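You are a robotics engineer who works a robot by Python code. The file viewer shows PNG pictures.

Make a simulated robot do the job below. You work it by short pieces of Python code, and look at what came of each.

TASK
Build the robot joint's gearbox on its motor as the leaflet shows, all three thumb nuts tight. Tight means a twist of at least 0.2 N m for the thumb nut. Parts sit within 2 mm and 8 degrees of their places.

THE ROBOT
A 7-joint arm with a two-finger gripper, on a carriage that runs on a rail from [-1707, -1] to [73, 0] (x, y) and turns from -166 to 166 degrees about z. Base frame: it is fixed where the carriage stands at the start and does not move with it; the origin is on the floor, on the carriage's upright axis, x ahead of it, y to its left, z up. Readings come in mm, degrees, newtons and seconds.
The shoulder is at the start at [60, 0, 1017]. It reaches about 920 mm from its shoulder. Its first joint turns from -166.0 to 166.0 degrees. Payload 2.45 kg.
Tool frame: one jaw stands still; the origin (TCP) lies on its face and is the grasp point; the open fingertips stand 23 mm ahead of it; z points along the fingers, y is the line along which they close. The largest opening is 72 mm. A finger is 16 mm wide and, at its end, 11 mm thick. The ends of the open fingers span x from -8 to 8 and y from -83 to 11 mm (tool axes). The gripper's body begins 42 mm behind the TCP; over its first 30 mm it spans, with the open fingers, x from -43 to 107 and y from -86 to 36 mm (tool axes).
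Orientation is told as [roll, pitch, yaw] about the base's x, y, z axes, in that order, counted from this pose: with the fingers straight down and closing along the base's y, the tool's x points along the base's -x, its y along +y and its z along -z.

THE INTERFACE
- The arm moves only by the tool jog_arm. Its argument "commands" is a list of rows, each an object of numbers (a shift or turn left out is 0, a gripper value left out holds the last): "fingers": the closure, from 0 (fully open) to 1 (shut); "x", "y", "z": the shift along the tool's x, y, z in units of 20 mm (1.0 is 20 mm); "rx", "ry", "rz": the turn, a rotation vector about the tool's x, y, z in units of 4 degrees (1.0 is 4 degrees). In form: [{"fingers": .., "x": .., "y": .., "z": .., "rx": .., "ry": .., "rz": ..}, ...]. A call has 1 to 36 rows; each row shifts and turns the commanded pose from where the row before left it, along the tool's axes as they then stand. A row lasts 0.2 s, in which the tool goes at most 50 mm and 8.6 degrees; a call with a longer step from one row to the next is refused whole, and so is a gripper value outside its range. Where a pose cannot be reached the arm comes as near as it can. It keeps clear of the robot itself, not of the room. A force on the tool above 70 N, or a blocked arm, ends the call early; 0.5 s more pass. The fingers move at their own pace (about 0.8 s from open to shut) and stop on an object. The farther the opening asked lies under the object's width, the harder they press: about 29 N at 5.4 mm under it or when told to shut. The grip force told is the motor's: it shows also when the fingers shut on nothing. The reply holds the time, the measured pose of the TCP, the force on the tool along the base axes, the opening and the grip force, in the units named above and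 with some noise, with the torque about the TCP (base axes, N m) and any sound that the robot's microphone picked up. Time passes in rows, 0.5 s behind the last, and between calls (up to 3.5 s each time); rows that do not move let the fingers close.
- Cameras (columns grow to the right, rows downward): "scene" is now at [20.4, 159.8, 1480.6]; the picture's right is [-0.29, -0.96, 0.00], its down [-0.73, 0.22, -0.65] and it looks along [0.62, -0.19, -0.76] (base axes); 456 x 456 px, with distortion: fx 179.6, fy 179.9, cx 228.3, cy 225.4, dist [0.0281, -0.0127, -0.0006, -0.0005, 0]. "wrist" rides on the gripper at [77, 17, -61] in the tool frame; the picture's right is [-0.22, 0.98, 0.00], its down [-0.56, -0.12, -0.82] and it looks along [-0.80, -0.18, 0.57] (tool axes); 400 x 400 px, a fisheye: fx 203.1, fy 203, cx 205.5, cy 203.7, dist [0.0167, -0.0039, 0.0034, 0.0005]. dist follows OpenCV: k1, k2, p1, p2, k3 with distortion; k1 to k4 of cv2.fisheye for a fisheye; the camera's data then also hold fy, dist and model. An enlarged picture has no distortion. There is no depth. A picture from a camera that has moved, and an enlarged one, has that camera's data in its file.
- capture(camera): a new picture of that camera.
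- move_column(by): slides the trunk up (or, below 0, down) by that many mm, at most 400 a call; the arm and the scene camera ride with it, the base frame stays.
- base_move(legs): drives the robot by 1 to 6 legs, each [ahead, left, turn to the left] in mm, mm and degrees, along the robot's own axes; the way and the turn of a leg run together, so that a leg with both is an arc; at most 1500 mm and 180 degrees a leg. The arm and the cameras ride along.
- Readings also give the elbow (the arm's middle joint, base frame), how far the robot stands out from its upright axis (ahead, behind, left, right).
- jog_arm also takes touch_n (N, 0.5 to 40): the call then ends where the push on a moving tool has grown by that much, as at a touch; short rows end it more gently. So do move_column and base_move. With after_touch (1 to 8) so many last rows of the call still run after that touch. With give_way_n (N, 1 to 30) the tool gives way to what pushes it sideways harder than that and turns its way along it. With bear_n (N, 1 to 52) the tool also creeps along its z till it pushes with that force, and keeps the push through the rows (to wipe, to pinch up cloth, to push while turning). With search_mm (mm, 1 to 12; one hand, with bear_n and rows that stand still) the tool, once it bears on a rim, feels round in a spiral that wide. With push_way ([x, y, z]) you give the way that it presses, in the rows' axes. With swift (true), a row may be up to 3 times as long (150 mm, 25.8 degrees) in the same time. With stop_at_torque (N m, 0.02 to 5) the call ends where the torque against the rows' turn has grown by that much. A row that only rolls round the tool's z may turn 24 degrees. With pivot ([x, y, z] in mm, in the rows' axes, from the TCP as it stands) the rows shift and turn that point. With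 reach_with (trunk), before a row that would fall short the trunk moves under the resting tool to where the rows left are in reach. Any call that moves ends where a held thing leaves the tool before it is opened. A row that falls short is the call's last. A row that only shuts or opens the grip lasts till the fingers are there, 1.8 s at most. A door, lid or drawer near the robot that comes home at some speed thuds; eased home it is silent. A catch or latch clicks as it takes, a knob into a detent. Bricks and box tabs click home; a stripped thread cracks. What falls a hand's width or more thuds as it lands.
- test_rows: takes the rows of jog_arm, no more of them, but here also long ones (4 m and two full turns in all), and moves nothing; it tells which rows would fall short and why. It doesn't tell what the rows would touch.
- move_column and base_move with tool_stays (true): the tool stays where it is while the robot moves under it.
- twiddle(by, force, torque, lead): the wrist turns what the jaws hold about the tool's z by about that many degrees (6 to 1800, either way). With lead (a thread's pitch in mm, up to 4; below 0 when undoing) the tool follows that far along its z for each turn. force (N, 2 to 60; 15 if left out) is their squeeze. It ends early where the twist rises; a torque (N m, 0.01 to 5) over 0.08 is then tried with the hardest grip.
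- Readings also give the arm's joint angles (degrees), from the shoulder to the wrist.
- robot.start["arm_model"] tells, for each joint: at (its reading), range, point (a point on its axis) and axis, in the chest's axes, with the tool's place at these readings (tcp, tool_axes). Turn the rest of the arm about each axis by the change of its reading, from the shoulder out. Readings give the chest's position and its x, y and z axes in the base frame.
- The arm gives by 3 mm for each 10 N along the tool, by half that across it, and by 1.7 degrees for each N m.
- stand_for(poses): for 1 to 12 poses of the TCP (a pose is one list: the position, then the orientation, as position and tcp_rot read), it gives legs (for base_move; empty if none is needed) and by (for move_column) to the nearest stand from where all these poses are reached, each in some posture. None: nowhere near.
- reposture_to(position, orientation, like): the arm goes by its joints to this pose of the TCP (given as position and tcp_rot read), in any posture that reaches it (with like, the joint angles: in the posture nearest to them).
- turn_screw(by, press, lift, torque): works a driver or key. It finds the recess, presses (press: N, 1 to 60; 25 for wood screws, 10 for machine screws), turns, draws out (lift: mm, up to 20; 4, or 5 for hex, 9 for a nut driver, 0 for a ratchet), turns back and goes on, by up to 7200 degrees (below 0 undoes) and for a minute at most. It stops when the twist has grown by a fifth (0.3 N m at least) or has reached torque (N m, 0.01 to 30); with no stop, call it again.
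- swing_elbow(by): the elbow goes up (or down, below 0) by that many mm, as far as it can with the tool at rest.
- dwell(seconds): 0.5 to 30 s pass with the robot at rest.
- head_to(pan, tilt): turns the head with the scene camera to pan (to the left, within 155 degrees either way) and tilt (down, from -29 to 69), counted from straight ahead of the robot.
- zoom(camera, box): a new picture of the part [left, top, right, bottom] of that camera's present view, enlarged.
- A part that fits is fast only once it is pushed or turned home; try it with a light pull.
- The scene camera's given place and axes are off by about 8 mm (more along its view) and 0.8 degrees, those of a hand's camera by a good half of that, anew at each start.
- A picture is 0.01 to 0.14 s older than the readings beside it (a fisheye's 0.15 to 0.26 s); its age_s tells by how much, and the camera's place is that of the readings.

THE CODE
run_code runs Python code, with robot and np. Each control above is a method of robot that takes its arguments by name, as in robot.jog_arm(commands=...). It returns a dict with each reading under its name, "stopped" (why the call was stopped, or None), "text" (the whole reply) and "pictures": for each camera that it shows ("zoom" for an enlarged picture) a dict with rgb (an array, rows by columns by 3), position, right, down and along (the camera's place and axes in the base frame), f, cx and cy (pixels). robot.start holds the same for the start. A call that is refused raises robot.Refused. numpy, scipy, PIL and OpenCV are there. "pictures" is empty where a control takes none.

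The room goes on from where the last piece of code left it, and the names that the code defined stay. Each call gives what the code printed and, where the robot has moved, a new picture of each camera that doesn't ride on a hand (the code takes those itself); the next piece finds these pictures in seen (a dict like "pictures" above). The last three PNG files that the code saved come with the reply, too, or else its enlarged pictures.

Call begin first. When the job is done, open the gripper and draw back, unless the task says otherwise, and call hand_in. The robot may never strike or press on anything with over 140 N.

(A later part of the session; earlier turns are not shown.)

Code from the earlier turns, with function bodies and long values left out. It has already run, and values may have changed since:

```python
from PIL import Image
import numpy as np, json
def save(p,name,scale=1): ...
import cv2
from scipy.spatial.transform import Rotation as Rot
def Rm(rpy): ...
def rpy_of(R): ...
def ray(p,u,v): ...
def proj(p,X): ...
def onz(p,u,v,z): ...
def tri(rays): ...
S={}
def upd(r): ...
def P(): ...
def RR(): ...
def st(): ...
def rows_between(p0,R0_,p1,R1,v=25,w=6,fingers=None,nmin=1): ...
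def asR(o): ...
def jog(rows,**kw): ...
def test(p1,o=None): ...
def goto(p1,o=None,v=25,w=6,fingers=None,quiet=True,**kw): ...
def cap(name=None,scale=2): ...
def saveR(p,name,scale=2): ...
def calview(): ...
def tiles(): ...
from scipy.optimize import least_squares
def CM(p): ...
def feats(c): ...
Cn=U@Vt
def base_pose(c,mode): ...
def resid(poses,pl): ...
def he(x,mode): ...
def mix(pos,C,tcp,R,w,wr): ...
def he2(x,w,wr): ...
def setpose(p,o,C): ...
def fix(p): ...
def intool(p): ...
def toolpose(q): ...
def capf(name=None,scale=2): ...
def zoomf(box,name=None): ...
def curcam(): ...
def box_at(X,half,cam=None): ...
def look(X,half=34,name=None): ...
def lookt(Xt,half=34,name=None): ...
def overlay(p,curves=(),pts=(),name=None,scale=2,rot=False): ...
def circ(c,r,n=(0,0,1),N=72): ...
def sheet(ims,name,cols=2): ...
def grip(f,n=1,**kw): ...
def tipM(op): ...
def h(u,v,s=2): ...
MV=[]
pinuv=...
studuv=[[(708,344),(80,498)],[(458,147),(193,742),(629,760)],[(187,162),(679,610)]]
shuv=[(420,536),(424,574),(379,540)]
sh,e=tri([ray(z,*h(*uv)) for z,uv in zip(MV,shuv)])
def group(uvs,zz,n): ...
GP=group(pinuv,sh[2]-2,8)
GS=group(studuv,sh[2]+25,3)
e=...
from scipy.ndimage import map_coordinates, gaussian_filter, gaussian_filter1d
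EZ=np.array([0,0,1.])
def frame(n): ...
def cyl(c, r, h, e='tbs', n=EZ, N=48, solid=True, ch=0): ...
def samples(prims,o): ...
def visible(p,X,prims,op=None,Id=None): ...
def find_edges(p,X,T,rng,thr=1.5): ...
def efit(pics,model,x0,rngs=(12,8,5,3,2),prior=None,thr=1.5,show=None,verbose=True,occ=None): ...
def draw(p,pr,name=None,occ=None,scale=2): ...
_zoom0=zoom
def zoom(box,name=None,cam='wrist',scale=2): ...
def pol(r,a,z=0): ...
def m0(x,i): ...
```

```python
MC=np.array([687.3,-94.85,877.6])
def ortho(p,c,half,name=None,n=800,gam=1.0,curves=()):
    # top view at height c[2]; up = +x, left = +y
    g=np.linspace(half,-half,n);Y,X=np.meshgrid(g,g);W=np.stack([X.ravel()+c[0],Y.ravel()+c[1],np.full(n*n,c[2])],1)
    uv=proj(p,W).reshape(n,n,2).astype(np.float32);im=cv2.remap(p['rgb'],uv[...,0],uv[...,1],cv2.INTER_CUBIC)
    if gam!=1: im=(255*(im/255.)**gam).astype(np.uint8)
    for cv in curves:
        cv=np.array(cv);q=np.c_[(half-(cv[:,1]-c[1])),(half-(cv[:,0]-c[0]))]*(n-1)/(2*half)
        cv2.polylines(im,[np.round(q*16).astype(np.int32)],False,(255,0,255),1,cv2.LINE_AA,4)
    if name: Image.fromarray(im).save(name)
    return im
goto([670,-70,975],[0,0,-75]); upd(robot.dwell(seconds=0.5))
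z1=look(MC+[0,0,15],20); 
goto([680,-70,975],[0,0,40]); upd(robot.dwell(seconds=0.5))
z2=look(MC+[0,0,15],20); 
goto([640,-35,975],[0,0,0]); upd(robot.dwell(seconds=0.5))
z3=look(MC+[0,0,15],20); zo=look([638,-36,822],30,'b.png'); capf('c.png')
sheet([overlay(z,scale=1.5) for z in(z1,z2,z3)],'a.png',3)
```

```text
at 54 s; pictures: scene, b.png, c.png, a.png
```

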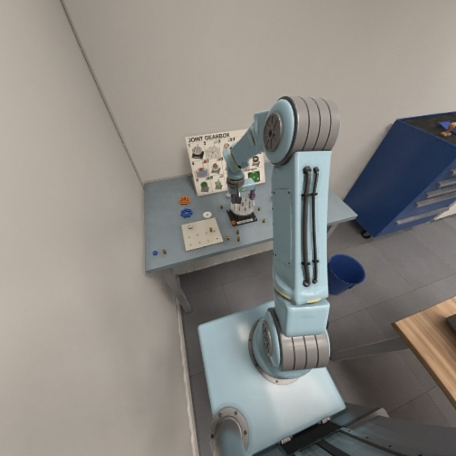

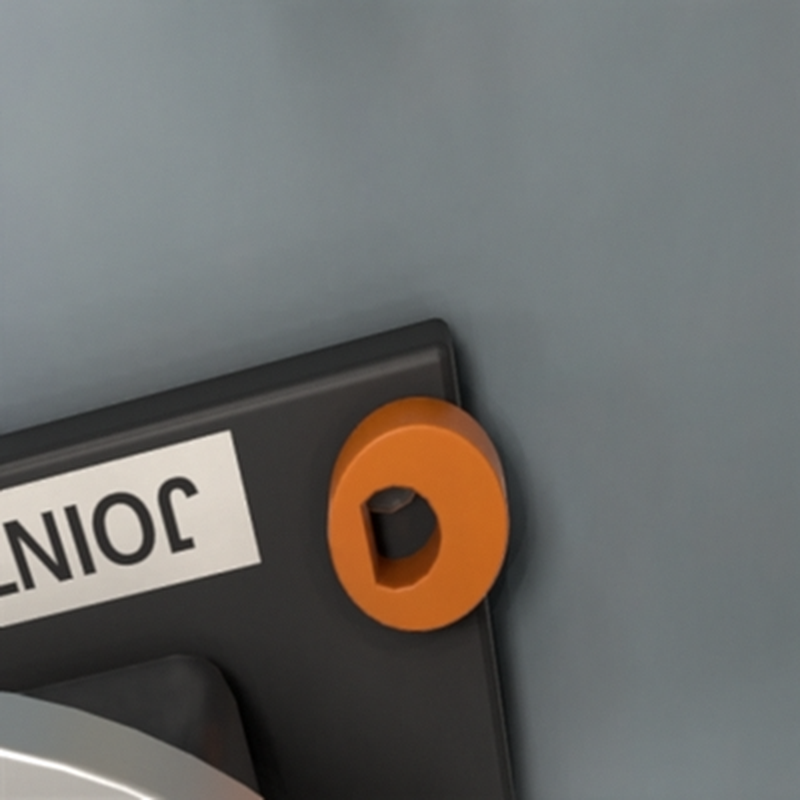

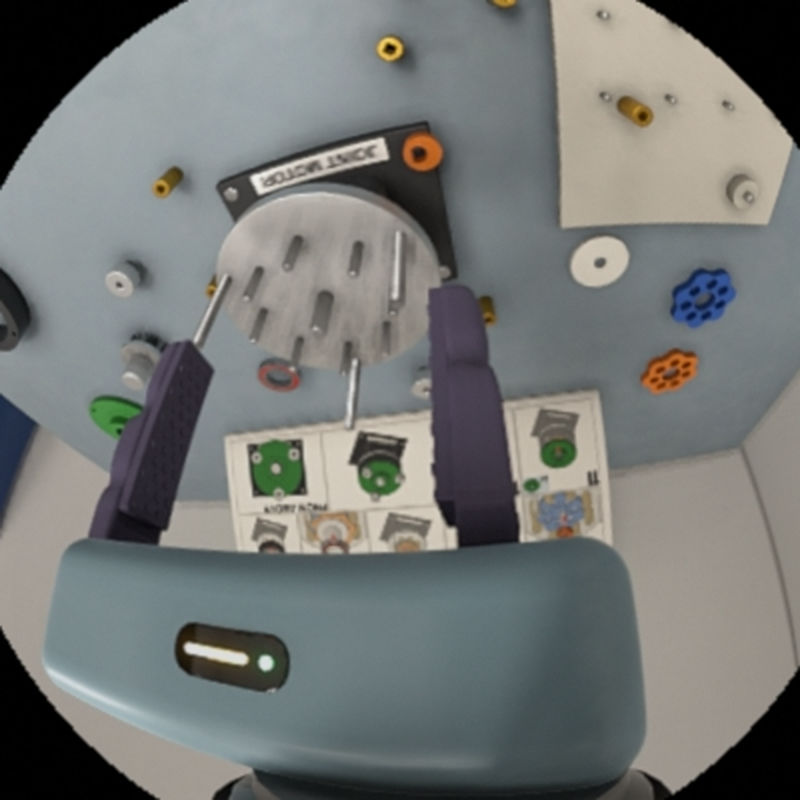

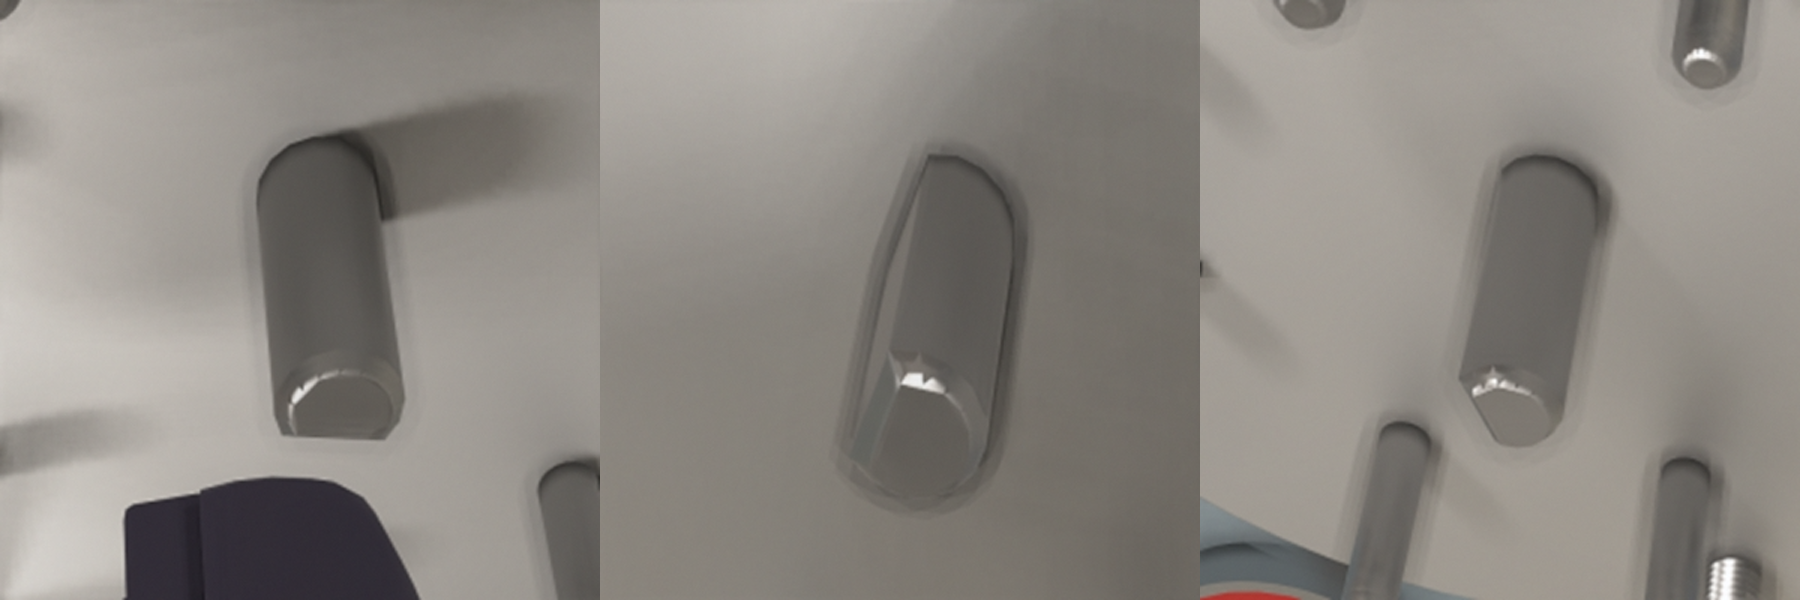

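```python
def ang(v): return float(np.degrees(np.arctan2(v[1],v[0])))
for z,a,b,zz in[(z1,(282,435),(387,439),902.5),(z2,(300,386),(272,458),904),(z3,(272,399),(297,440),904)]:
    A=onz(z,*h(*a,1.5),zz)-MC;B=onz(z,*h(*b,1.5),zz)-MC;d=(B-A)/np.linalg.norm(B-A);n=np.array([d[1],-d[0],0]);n*=np.sign(n@A)
    print(A,B,'flat normal',ang(n),'dist',n@A)
sheet([ortho(z,MC+[0,0,26.2],8,n=400,curves=[circ(MC,4.5)]) for z in(z1,z2,z3)],'a.png',3)
goto([730,110,930],[0,0,0]); upd(robot.dwell(seconds=0.5)); print(st())
L1=dict(full=capf('b.png'),washer=look([736,74,808],45),blue=look([777,174,810],45),orange=look([870,171,810],30),nut=look([675,172,820],30))
sheet([overlay(L1[k],scale=1.25) for k in('washer','blue','orange','nut')],'c.png',2)
```

```text
[-2.26 -2.7  24.9 ] [ 5.12 -2.62 24.9 ] flat normal -89.36321193330092 dist 2.6749654583832814
[-1.68 -1.39 26.4 ] [ 3.13 -1.41 26.4 ] flat normal -90.23757582649645 dist 1.3947707345865525
[-0.79 -2.28 26.4 ] [ 4.  -2.2 26.4] flat normal -89.00021624032382 dist 2.2690160862626603
t=56.6 p=[730.9, 109.8, 929.2] r=[0.1, 0.2, -0.1] F=[-0.6, -0.1, 0.7] T=[-0.03, 0.01, 0.0] op=71.5 gf=0.0 stop=None
at 57 s; pictures: scene, a.png, b.png, c.png
```

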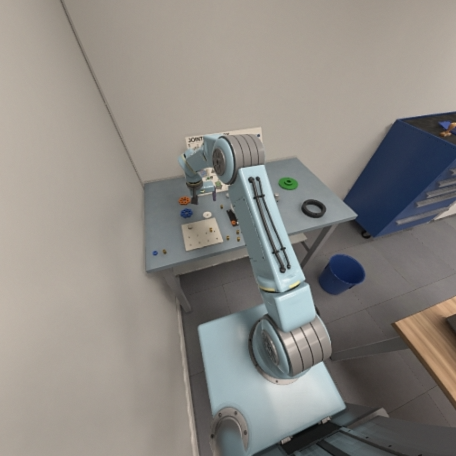

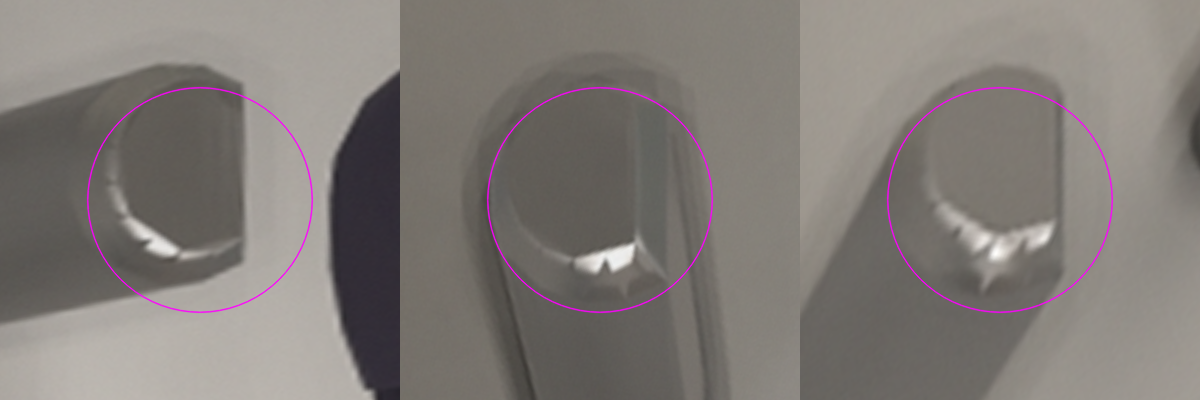

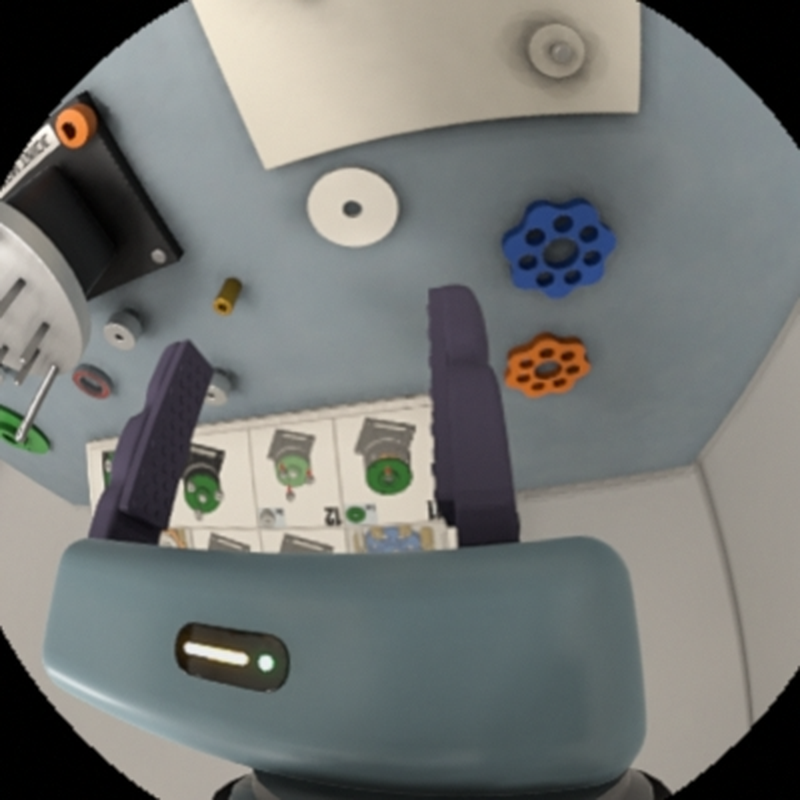

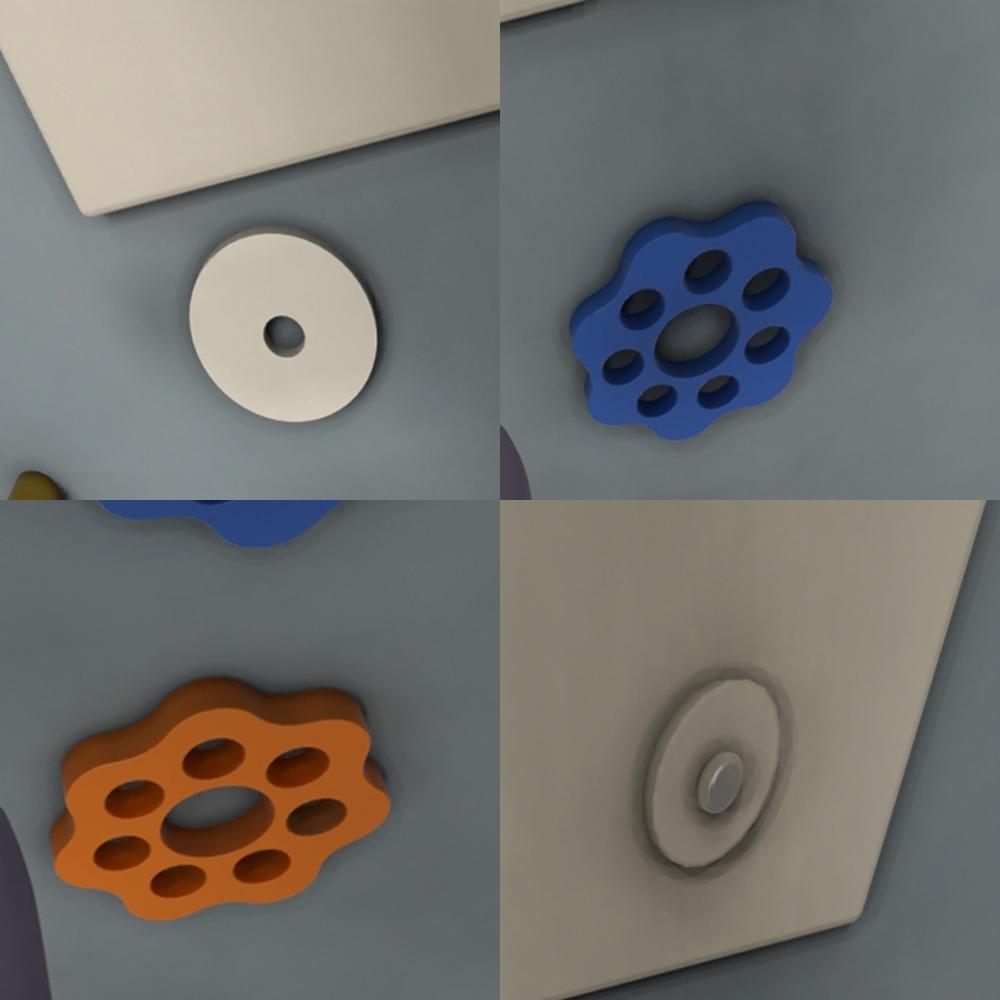

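```python
goto([760,130,920],[0,0,-50]); upd(robot.dwell(seconds=0.5)); print(st())
L2=dict(full=capf('b.png'),washer=look([736,74,808],34),blue=look([777,174,810],45),orange=look([870,171,810],30))
def sil(c,r,hh,N=48): return cyl(c,r,hh,'tb',N=N)
X,e=tri([ray(L1['washer'],*h(284,336,1.25)),ray(L2['full'],*proj(L2['full'],[736,74,808]))]);print(X,e)
for zz in(804,808,812): print(onz(L1['washer'],*h(284,336,1.25),zz),onz(L1['blue'],*h(197,340,1.25),zz+5),onz(L1['orange'],*h(217,321,1.25),zz+5))
sheet([overlay(L2[k],scale=1.25) for k in('washer','blue','orange')],'c.png',3)
```

```text
t=59.2 p=[762.1, 128.9, 921.3] r=[0.0, 0.0, -50.0] F=[0.0, 0.5, -0.7] T=[0.0, 0.01, 0.02] op=71.5 gf=0.0 stop=None
[737.51  77.16 817.1 ] [3.1528151234628043, 3.1528151234626964]
[746.21  71.37 804.  ] [788.1  172.82 809.  ] [886.1 168.8 809. ]
[744.37  72.42 808.  ] [785.27 171.64 813.  ] [881.08 167.7  813.  ]
[742.53  73.48 812.  ] [782.44 170.46 817.  ] [876.06 166.61 817.  ]
at 59 s; pictures: scene, b.png, c.png
```

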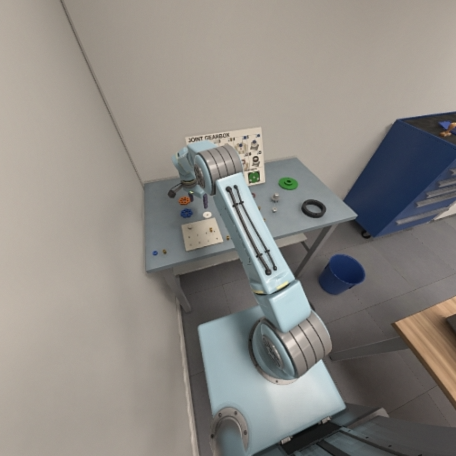

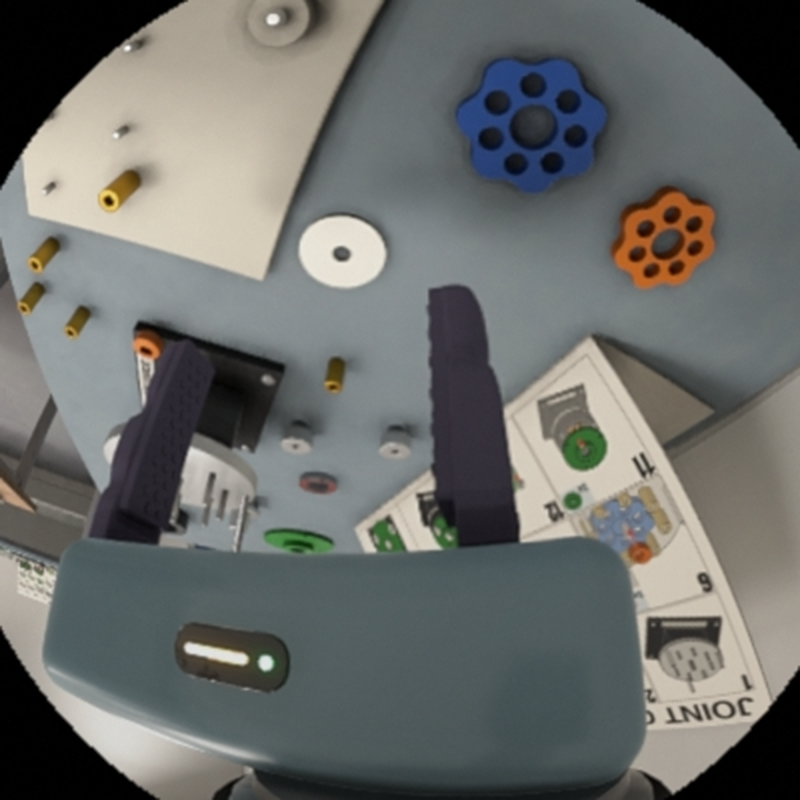

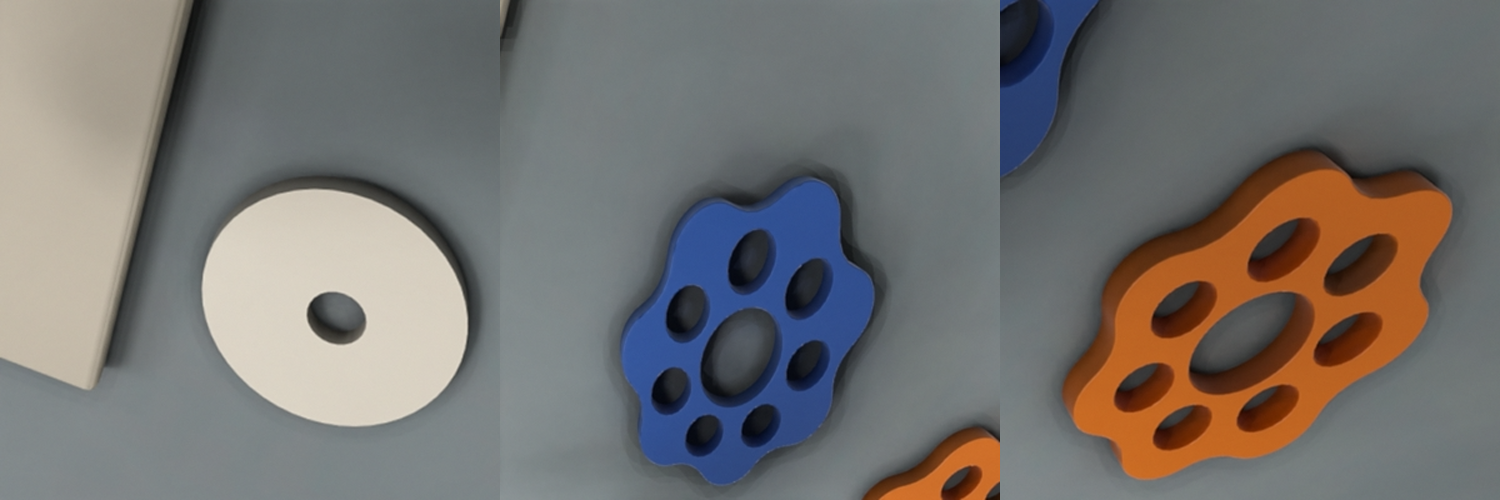

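```python
Xw,e=tri([ray(L1['washer'],*h(284,336,1.25)),ray(L2['washer'],*h(336,318,1.25))]);print(Xw,e)
Xb,e=tri([ray(L1['blue'],*h(197,340,1.25)),ray(L2['blue'],*h(241,356,1.25))]);print(Xb,e)
Xo,e=tri([ray(L1['orange'],*h(217,321,1.25)),ray(L2['orange'],*h(251,343,1.25))]);print(Xo,e)
def mw(x,i):
    c=x[:3]+(x[6:9]*(1 if i else -1)); return [cyl(c,x[3],x[4],'tb',N=72),cyl(c,x[5],0,'h')]
xw=efit([L1['washer'],L2['washer']],mw,list(Xw)+[21,3,4.7,0,0,0],rngs=(14,10,5,3,2),prior=[9]*6+[.3]*3,show='a.png')
ortho(L2['blue'],Xb,40,'b.png',n=600)
```

```text
[746.02  71.37 805.72] [0.6650319106361039, 0.6650319106362501]
[789.41 172.95 807.77] [0.46085097362980837, 0.4608509736298365]
[888.16 168.86 808.08] [0.6407676797434907, 0.6407676797436456]
fit [745.81, 71.83, 806.78, 21.97, -0.0, 4.86, 0.58, -0.11, 0.35] sd [0.77, 1.2, 2.57, 0.32, 0.05, 0.07, 0.45, 0.5, 0.12] n [192, 192] med 0.09
at 59 s; pictures: a.png, b.png
```

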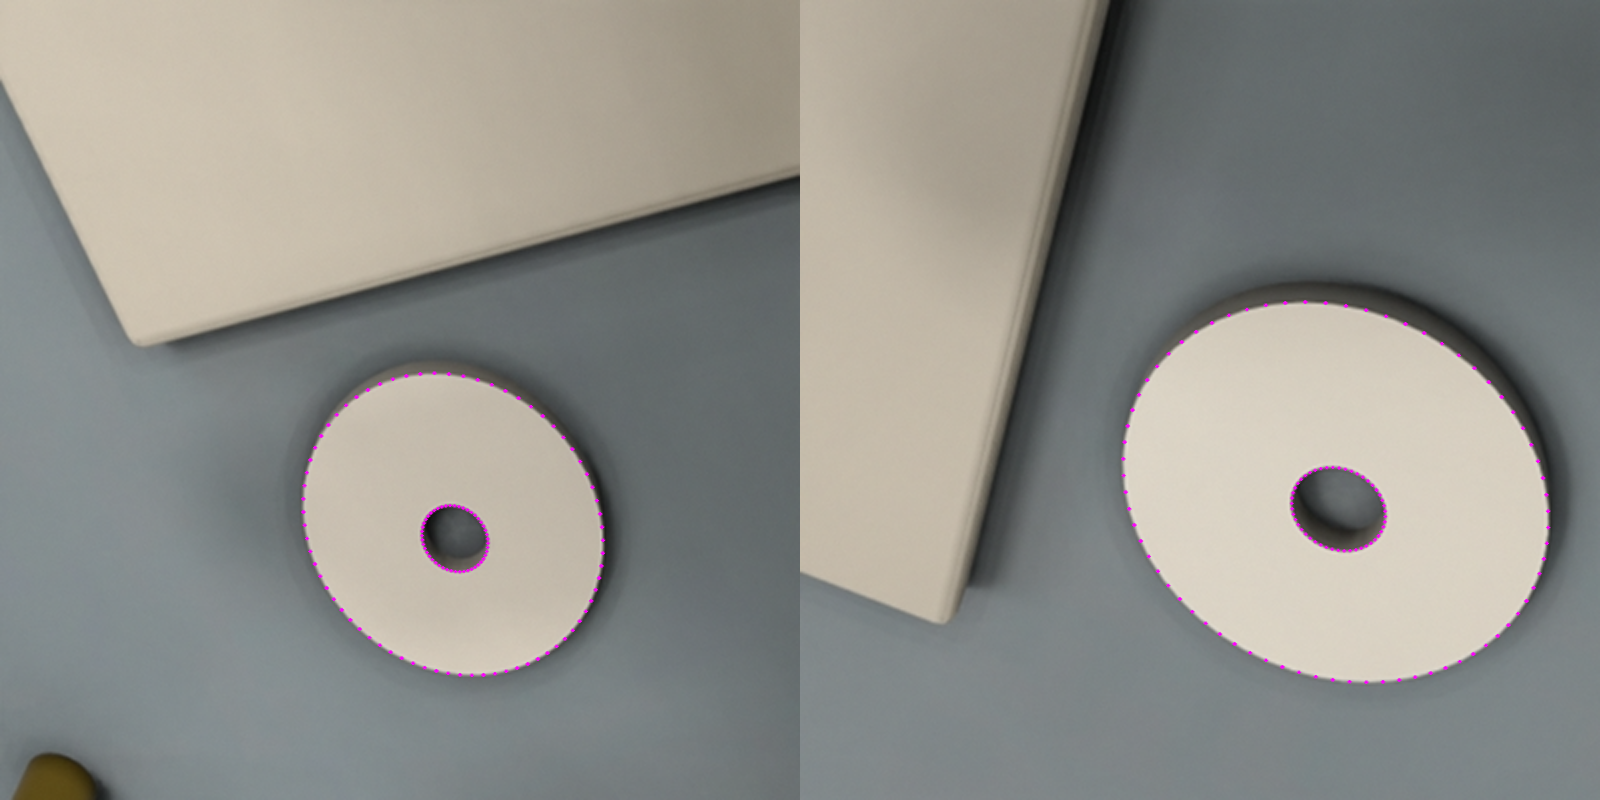

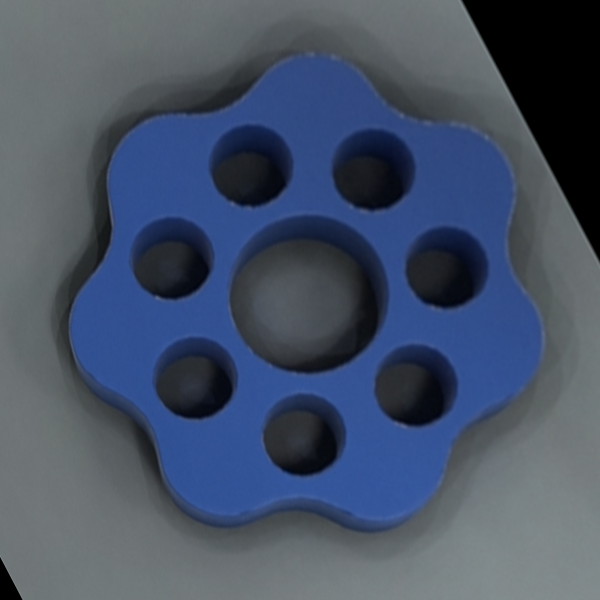

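```python
def fop(op): return float(np.clip(1-op/72,0,1))
def still(n=2,**kw): return jog([dict(x=0)]*n,**kw)
def fine(p1,o=None,tol=0.25,n=3):
    R1=asR(o)
    for i in range(n):
        e=np.linalg.norm(np.array(p1)-P());er=np.degrees(np.linalg.norm(Rot.from_matrix(RR().T@R1).as_rotvec()))
        if e<tol and er<0.15: break
        jog(rows_between(P(),RR(),p1,R1,v=10,w=4)+[dict(x=0)])
def mvw(d,step=2,tail=0,fingers=None,**kw):
    # shift by a base-frame vector
    rows=rows_between([0,0,0],RR(),d,RR(),v=step,fingers=fingers)+[dict(x=0)]*tail
    for i in range(0,len(rows),36):
        r=jog(rows[i:i+36],**kw)
        if r['stopped']: break
    return r
goto([800,95,860],[0,0,0],fingers=fop(52)); fine([800,95,835],[0,0,0]); print(st())
r=mvw([0,0,-20],step=1,touch_n=3); print(r['text'][:400])
upd(robot.dwell(seconds=1)); print(st())
zt=look([746,72,806],45,'a.png'); print(toolpose(zt)[0])
x=efit([zt],lambda x:[cyl(x[:3],22,3,'t',N=72),cyl(x[:3],4.86,0,'h')],xw[:3],rngs=(14,8,4,2))
```

```text
t=63.7 p=[798.9, 94.2, 835.4] r=[0.6, 0.2, -0.1] F=[0.5, 0.5, 0.8] T=[-0.02, 0.0, 0.06] op=51.8 gf=0.1 stop=None
t: 67.2
position: [799.2, 95.0, 823.0]
tcp_rot: [0.5, 0.3, -0.1]
wrist_force: [-0.2, 0.0, 1.4]
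torque: [-0.04, -0.01, 0.04]
opening: 51.8
finger_force: 0.0
joint angles: [-3.7, 65.7, 9.9, 58.1, -28.4, 67.1, -5.0]
elbow: [515.9, 29.9, 1152.0]
joints allow a turn about the tool's z of: [230.0, -180.0]
trunk travel left (down, up): [-501.0, 89.0]
robot x, y, heading: [71.4, -1.1, 0.2]
stands out: [78
t=68.2 p=[799.3, 95.1, 823.1] r=[0.5, 0.3, -0.1] F=[-0.3, 0.9, 0.5] T=[-0.03, -0.01, 0.02] op=51.8 gf=0.0 stop=None
[798.9   95.28 823.45]
fit [746.4, 73.01, 806.5] sd [0.02, 0.03, 0.06] n [107] med 0.26
at 68 s; pictures: scene, a.png
```

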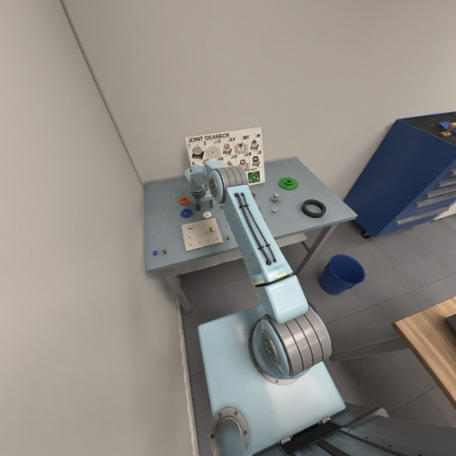

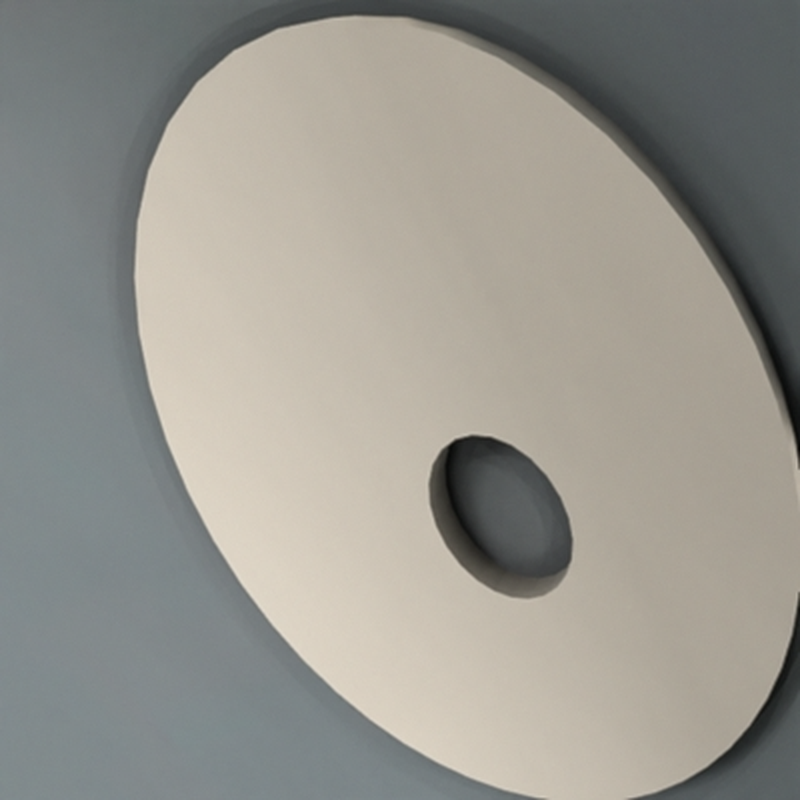

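```python
mvw([0,0,20],step=10,tail=1); print(st()[:60])
def camd():
    z=look([746,72,806],50)
    x=efit([z],lambda x:[cyl(x[:3],22,3,'t',N=72),cyl(x[:3],4.86,0,'h')],xw[:3],rngs=(14,8,4,2),verbose=False)
    return toolpose(z)[0]-(x-xw[:3])
for d in([0,0,0],[.5,0,0],[.5,0,0],[.5,0,0],[-.5,0,0],[-.5,0,0],[-.5,0,0],[0,.5,0],[0,.5,0],[0,.5,0],[0,-.5,0],[0,-.5,0],[0,-.5,0],[0,0,0]):
    mvw(d); print(d,S['position'],S['tcp_rot'],camd(),S['joint angles'])
Image.new('RGB',(8,8)).save('a.png')
```

```text
t=68.9 p=[798.0, 95.2, 845.1] r=[0.6, 0.3, -0.1] F=[0.8, 0.5
[0, 0, 0] [798.0, 95.3, 844.9] [0.6, 0.3, -0.1] [797.91  94.83 844.01] [-3.8, 63.9, 9.8, 58.3, -28.6, 69.0, -5.8]
[0.5, 0, 0] [798.1, 95.3, 844.8] [0.6, 0.3, -0.1] [797.94  94.86 843.85] [-3.8, 63.9, 9.8, 58.3, -28.6, 69.0, -5.8]
[0.5, 0, 0] [800.1, 94.9, 843.6] [0.6, 0.3, -0.1] [797.94  94.83 843.74] [-3.8, 64.0, 9.8, 57.9, -28.6, 69.2, -6.0]
[0.5, 0, 0] [800.3, 95.9, 843.4] [0.6, 0.3, -0.1] [798.93  94.52 843.74] [-3.7, 64.2, 9.8, 57.5, -28.7, 69.5, -6.1]
[-0.5, 0, 0] [799.4, 95.4, 843.0] [0.6, 0.3, -0.1] [799.87  94.15 843.64] [-3.7, 64.0, 9.8, 57.9, -28.6, 69.2, -6.0]
[-0.5, 0, 0] [799.4, 95.4, 843.0] [0.6, 0.3, -0.1] [798.93  94.45 843.71] [-3.7, 64.0, 9.8, 57.9, -28.6, 69.2, -6.0]
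[-0.5, 0, 0] [798.3, 95.5, 843.1] [0.6, 0.3, -0.1] [798.8   94.44 843.59] [-3.7, 63.9, 9.8, 58.3, -28.6, 68.9, -5.8]
[0, 0.5, 0] [798.3, 95.6, 843.1] [0.6, 0.3, -0.1] [797.93  94.76 843.66] [-3.8, 63.9, 9.8, 58.3, -28.6, 69.0, -5.8]
[0, 0.5, 0] [799.0, 96.7, 843.1] [0.6, 0.3, -0.1] [798.06  94.82 843.7 ] [-3.9, 64.1, 9.8, 58.1, -28.6, 69.0, -5.8]
[0, 0.5, 0] [799.2, 96.8, 844.0] [0.6, 0.3, -0.1] [797.26  95.98 843.88] [-3.9, 63.9, 9.8, 58.4, -28.5, 68.8, -5.7]
[0, -0.5, 0] [799.2, 96.7, 844.1] [0.6, 0.3, -0.1] [797.77  95.84 843.12] [-3.8, 63.9, 9.8, 58.3, -28.5, 68.9, -5.7]
[0, -0.5, 0] [797.9, 96.2, 842.7] [0.6, 0.3, -0.1] [797.67  95.79 843.15] [-3.7, 63.8, 9.8, 58.5, -28.5, 68.7, -5.7]
[0, -0.5, 0] [797.9, 96.3, 842.8] [0.6, 0.3, -0.1] [797.39  94.79 843.12] [-3.7, 63.8, 9.8, 58.5, -28.5, 68.7, -5.7]
[0, 0, 0] [797.9, 96.3, 842.8] [0.6, 0.3, -0.1] [797.41  94.84 843.22] [-3.8, 63.8, 9.8, 58.5, -28.5, 68.7, -5.7]
at 75 s; pictures: scene, a.png
```

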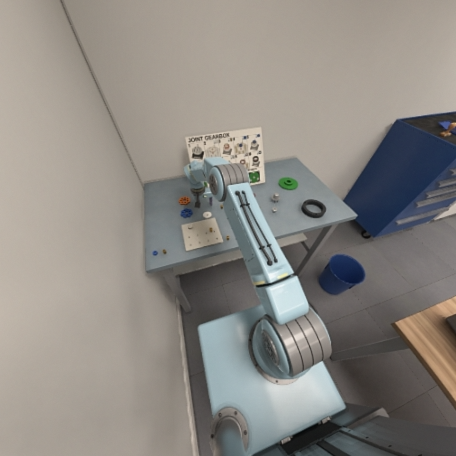

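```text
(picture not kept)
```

```python
def dw(s=0.5): return upd(robot.dwell(seconds=s))
dw(); b0=camd(); cum=np.zeros(3)
for d in [[.3,0,0]]*6+[[-.3,0,0]]*6+[[0,.3,0]]*6+[[0,-.3,0]]*6+[[0,0,.3]]*5:
    mvw(d); dw(); cum+=d; print(cum,camd()-b0,P()-b0,S['tcp_rot'])
Image.new('RGB',(8,8)).save('a.png')
```

```text
[0.3 0.  0. ] [ 0.97 -0.32 -0.08] [1.39 0.25 0.31] [0.6, 0.3, -0.1]
[0.6 0.  0. ] [ 0.97 -0.29 -0.03] [1.39 0.25 0.41] [0.6, 0.3, -0.1]
[0.9 0.  0. ] [ 1.61 -0.41  0.23] [1.99 0.15 0.61] [0.6, 0.3, -0.1]
[1.2 0.  0. ] [ 1.61 -0.43  0.21] [1.99 0.15 0.61] [0.6, 0.3, -0.1]
[1.5 0.  0. ] [ 1.61 -0.41  0.22] [1.99 0.15 0.61] [0.6, 0.3, -0.1]
[1.8 0.  0. ] [ 1.61 -0.42  0.22] [1.99 0.15 0.61] [0.6, 0.3, -0.1]
[1.5 0.  0. ] [ 1.61 -0.44  0.22] [1.99 0.15 0.61] [0.6, 0.3, -0.1]
[1.2 0.  0. ] [ 1.61 -0.45  0.22] [1.99 0.15 0.61] [0.6, 0.3, -0.1]
[0.9 0.  0. ] [ 1.61 -0.42  0.22] [1.99 0.15 0.61] [0.6, 0.3, -0.1]
[0.6 0.  0. ] [ 1.03 -0.38  0.03] [1.39 0.25 0.41] [0.6, 0.3, -0.1]
[0.3 0.  0. ] [ 1.01 -0.37  0.02] [1.39 0.25 0.41] [0.6, 0.3, -0.1]
[-0.  0.  0.] [ 0.02 -0.02  0.11] [0.59 1.15 0.31] [0.6, 0.3, -0.1]
[-0.   0.3  0. ] [ 0.02 -0.03  0.08] [0.69 1.15 0.31] [0.6, 0.3, -0.1]
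[-0.   0.6  0. ] [ 0.02 -0.04  0.08] [0.69 1.15 0.31] [0.6, 0.3, -0.1]
[-0.   0.9  0. ] [ 0.02 -0.04  0.07] [0.59 1.15 0.31] [0.6, 0.3, -0.1]
[-0.   1.2  0. ] [0.32 0.91 0.06] [0.49 1.85 0.11] [0.6, 0.3, -0.1]
[-0.   1.5  0. ] [0.32 0.91 0.09] [0.49 1.85 0.21] [0.6, 0.3, -0.1]
[-0.   1.8  0. ] [0.32 0.92 0.08] [0.49 1.85 0.21] [0.6, 0.3, -0.1]
[-0.   1.5  0. ] [0.32 0.92 0.08] [0.49 1.85 0.21] [0.6, 0.3, -0.1]
[-0.   1.2  0. ] [0.33 0.94 0.12] [0.49 1.95 0.21] [0.6, 0.3, -0.1]
[-0.   0.9  0. ] [0.32 0.91 0.08] [0.49 1.85 0.21] [0.6, 0.3, -0.1]
[-0.   0.6  0. ] [-0.01 -0.1   0.07] [0.99 1.45 0.31] [0.6, 0.3, -0.1]
[-0.   0.3  0. ] [ 0.   -0.05  0.06] [0.99 1.45 0.31] [0.6, 0.3, -0.1]
[-0. -0.  0.] [ 0.01 -0.04  0.06] [0.99 1.45 0.31] [0.6, 0.3, -0.1]
[-0.  -0.   0.3] [ 0.63 -0.18  0.84] [0.59 0.75 2.01] [0.6, 0.3, -0.1]
[-0.  -0.   0.6] [ 0.65 -0.17  0.86] [0.69 0.75 2.01] [0.6, 0.3, -0.1]
[-0.  -0.   0.9] [ 0.65 -0.18  0.85] [0.69 0.75 2.01] [0.6, 0.3, -0.1]
[-0.  -0.   1.2] [ 0.63 -0.18  1.91] [1.99 1.25 2.61] [0.6, 0.3, -0.1]
[-0.  -0.   1.5] [ 0.62 -0.19  1.88] [1.99 1.25 2.61] [0.6, 0.3, -0.1]
at 100 s; pictures: scene, a.png
```

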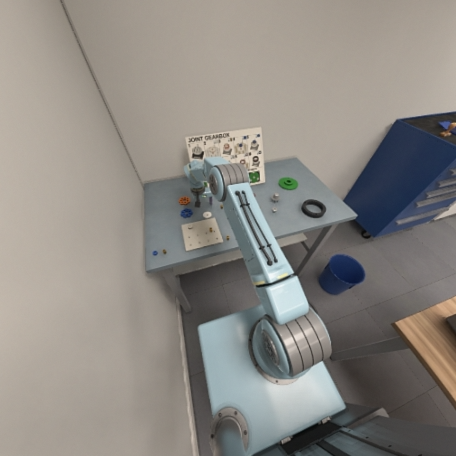

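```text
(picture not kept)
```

```python
def camrot(p): return np.round(rpy_of(CM(p)@Cn.T),2).tolist()
print(S['tcp_rot'],camrot(cap()))
for i in range(4):
    jog(rows_between([0,0,0],RR(),[0,0,0],Rm([0,0,0]))); dw(); print(S['position'],S['tcp_rot'],camrot(cap()),S['joint angles'])
```

```text
[0.6, 0.3, -0.1] [0.49, 0.12, -0.1]
[799.1, 96.7, 847.6] [0.0, -0.1, 0.0] [-0.16, -0.19, -0.09] [-4.1, 63.6, 9.4, 58.6, -28.8, 68.6, -5.3]
[799.1, 96.7, 847.6] [0.0, -0.1, 0.0] [-0.16, -0.19, -0.08] [-4.1, 63.6, 9.4, 58.6, -28.8, 68.6, -5.3]
[799.1, 96.7, 847.6] [0.0, -0.1, 0.0] [-0.16, -0.19, -0.08] [-4.1, 63.6, 9.4, 58.6, -28.8, 68.6, -5.3]
[799.1, 96.7, 847.6] [0.0, -0.1, 0.0] [-0.16, -0.19, -0.09] [-4.1, 63.6, 9.4, 58.6, -28.8, 68.6, -5.3]
at 103 s; pictures: scene
```

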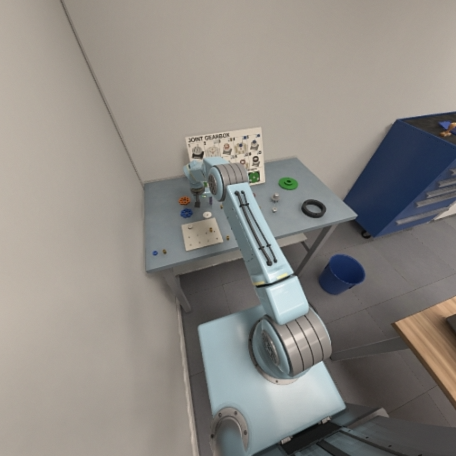

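```python
def go(p1,o=None,v=25,w=6,fingers=None,**kw):
    r=goto(p1,o,v,w,fingers,**kw); s=r['stopped']; dw(); S['stopped']=s; return r
def level(o):
    R1=asR(o)
    for i in range(3):
        if np.degrees(np.linalg.norm(Rot.from_matrix(RR().T@R1).as_rotvec()))<0.16: break
        jog(rows_between([0,0,0],RR(),[0,0,0],R1,w=3)); dw()
def rel(z,X):
    t,R=toolpose(z); return R.T@(np.array(X)-t)
def servo(err,tol=0.45,n=5,mask=(1,1,1),say=True):
    # err() gives the base-frame shift still needed
    for i in range(n+1):
        e=err()*np.array(mask)
        if say: print('  err',e)
        if np.linalg.norm(e[:2])<tol and abs(e[2])<0.9 or i==n: return e
        mvw(e*(1 if i<2 else 0.6),step=5); dw()
WX=xw[:3].copy()
def washer_m(x): return [cyl(x[:3],22,3,'t',N=72),cyl(x[:3],4.86,0,'h')]
def err_w(tgt):
    def f():
        global zl
        zl=look(WX,62); x=efit([zl],washer_m,WX,rngs=(14,8,4,2),verbose=False); t,R=toolpose(zl)
        return x-(t+R@np.array(tgt))
    return f
go([746,72+23.5,840],[0,0,0],fingers=fop(52)); level([0,0,0])
servo(err_w([-0.4,-23.2,28]))
draw(zl,washer_m(WX),'a.png'); print(st())
```

```text
err [ 1.2   1.49 -2.99]
  err [-0.35 -0.12  0.04]
t=108.5 p=[745.5, 95.8, 835.2] r=[0.1, -0.4, 0.0] F=[0.2, 0.2, -0.1] T=[-0.01, 0.0, -0.01] op=51.8 gf=0.0 stop=None
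at 108 s; pictures: scene, a.png
```

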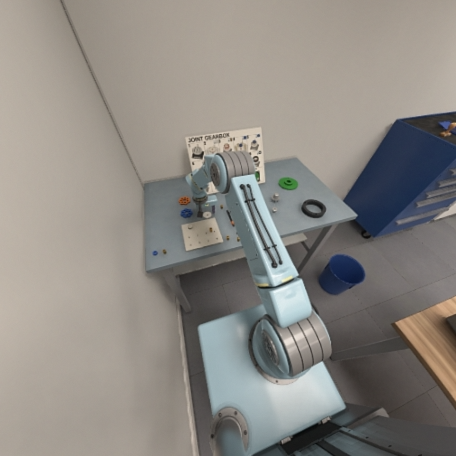

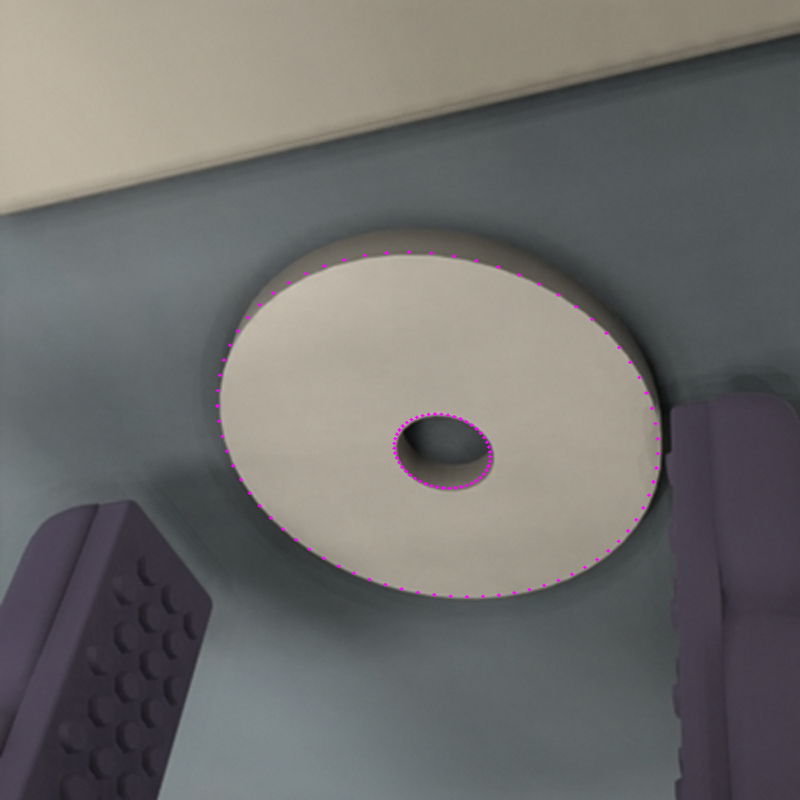

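```python
level([0,0,0])
r=mvw([0,0,-16],step=1,touch_n=3); print(r['stopped']); dw(); print(st())
print(rel(zl,WX), err_w([-0.4,-23.2,17])())
mvw([0,0,0.7]); dw(); print(st(), err_w([-0.4,-23.2,17])())
grip(fop(36),3); print(st())
mvw([0,0,25],step=4); dw(); print(st())
def held(model,x0,Xt,half,rngs=(14,8,4,2),prior=None,show=None):
    z=intool(lookt(Xt,half)); x=efit([z],model,x0,rngs=rngs,prior=prior,show=show); return x,z
UP=lambda a,b:np.array([np.tan(np.radians(a)),np.tan(np.radians(b)),-1.])/np.linalg.norm([np.tan(np.radians(a)),np.tan(np.radians(b)),-1.])
hw=lambda x:[cyl(x[:3],22,3,'t',N=72,n=UP(x[3],x[4])),cyl(x[:3],4.86,0,'h',n=UP(x[3],x[4]))]
xh,z=held(hw,[-0.4,-21.6,17.5,0,0],[0,-22,18],62,show='a.png')
```

```text
stopped in row 15: the force on the tool changed by as much as was asked; the commanded pose now lies on the row's line, as far along as the tool got
t=115.2 p=[746.2, 95.6, 823.8] r=[-0.1, 0.0, -0.1] F=[-0.1, 0.7, 0.4] T=[-0.01, 0.03, -0.03] op=51.8 gf=0.1 stop=None
[  0.02 -23.62  28.28] [-0.14  0.19  0.27]
t=116.1 p=[746.7, 94.1, 824.3] r=[-0.1, 0.0, -0.1] F=[-0.6, 0.4, -0.2] T=[0.02, -0.01, 0.02] op=51.8 gf=0.1 stop=None [-0.18  0.26 -0.65]
t=117.3 p=[746.7, 94.0, 824.3] r=[-0.1, 0.0, -0.1] F=[-0.7, -0.5, -0.6] T=[-0.02, -0.02, -0.01] op=42.9 gf=28.7 stop=None
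t=119.7 p=[747.4, 95.3, 849.3] r=[-0.1, 0.0, -0.1] F=[-0.3, -0.6, 0.7] T=[-0.03, 0.01, 0.02] op=42.9 gf=28.8 stop=None
fit [-0.18, -20.86, 17.46, -0.21, -0.28] sd [0.14, 0.08, 0.16, 0.2, 0.18] n [106] med 0.16
at 120 s; pictures: scene, a.png
```

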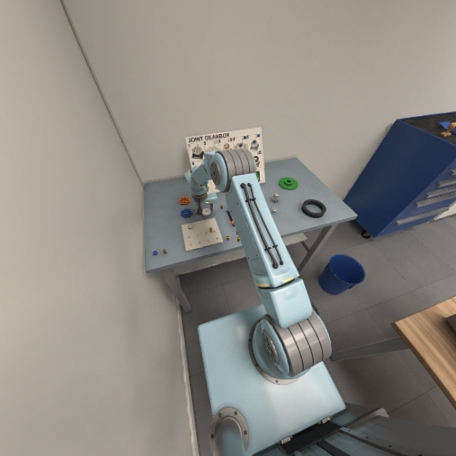

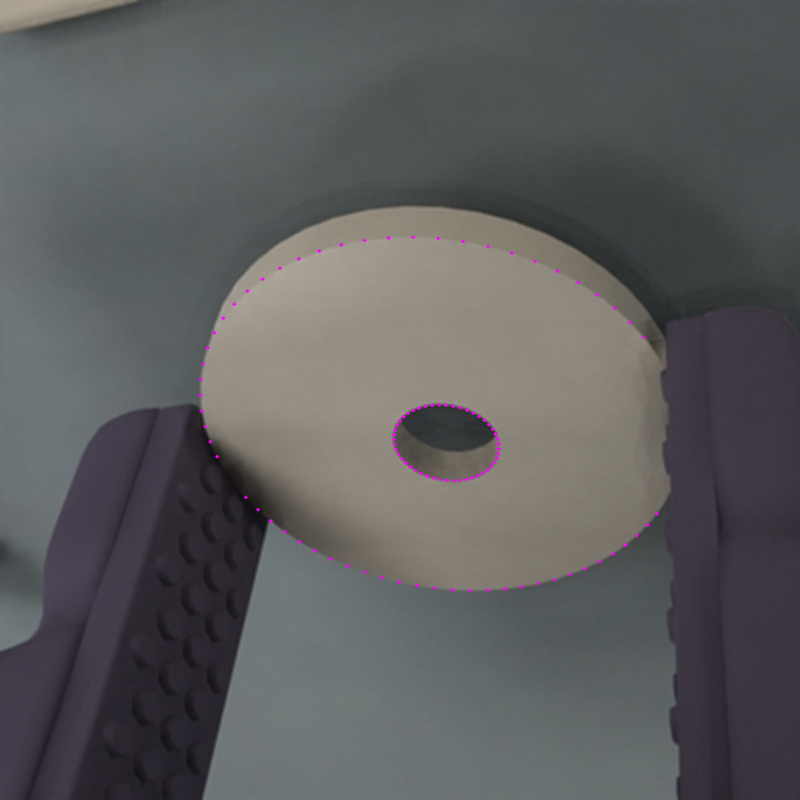

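```python
STATE=dict(sleeves=set(),shaft=True,extra=lambda c:[])
SLR,SLH=6.0,20.0
def motor(c,yaw=0):
    pr=[cyl(c,57.55,8,'t',N=120)]
    for k in range(8):
        if k in STATE['sleeves']:
            pr.append(cyl(c+pol(36,45*k+yaw,SLH),SLR,SLH,'',N=24))
        else: pr.append(cyl(c+pol(36,45*k+yaw,21),2.45,21,'sb',N=16))
    for k in range(3): pr.append(cyl(c+pol(51.5,120*k+yaw,44),2.9,44,'sb',N=16))
    if STATE['shaft']: pr.append(cyl(c+[0,0,26.4],4.6,26.4,''))
    return pr+STATE['extra'](c)
def to_world(z,prims):
    t,R=toolpose(z);out=[]
    for q in prims:
        q=dict(q)
        if 'X' in q: q['X']=t+q['X']@R.T;q['T']=q['T']@R.T
        else: q['c']=t+R@q['c'];q['n']=R@q['n']
        out.append(q)
    return out
HELD=[]
def locate(half=85,show=None,aim=(0,0,12),verbose=False):
    global zl,mcl
    zl=look(MC+aim,half); occ=to_world(zl,HELD)
    x=efit([zl],lambda x:motor(x[:3],x[3]),list(MC)+[0],rngs=(9,6,4,2,2),prior=[3,3,3,.3],occ=occ,show=show,verbose=verbose)
    mcl=x[:3]; return zl,x
def err_place(pt_tool,off):
    def f():
        z,x=locate(); t,R=toolpose(z); return x[:3]+Rot.from_euler('z',x[3],degrees=True).apply(off)-(t+R@np.array(pt_tool))
    return f
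def tcp_for(pt_tool,X,o): return np.array(X)-asR(o)@np.array(pt_tool)
HELD=[cyl(xh[:3],22,4,'',n=[0,0,-1])]; wb=xh[:3]+[0,0,4]
o=[0,0,22.5]
go([746,95,965],[0,0,0]); go(tcp_for(wb,MC+[0,0,60],o),o); go(tcp_for(wb,MC+[0,0,31],o),o,v=8); level(o)
locate(show='a.png',verbose=True); print(st())
```

```text
fit [688.19, -94.29, 878.04, 0.12] sd [0.04, 0.02, 0.11, 0.05] n [259] med 0.19
t=128.7 p=[680.5, -76.9, 930.3] r=[-0.1, -0.1, 22.5] F=[0.6, 0.8, -0.3] T=[0.01, 0.0, 0.05] op=42.9 gf=28.2 stop=None
at 129 s; pictures: scene, a.png
```

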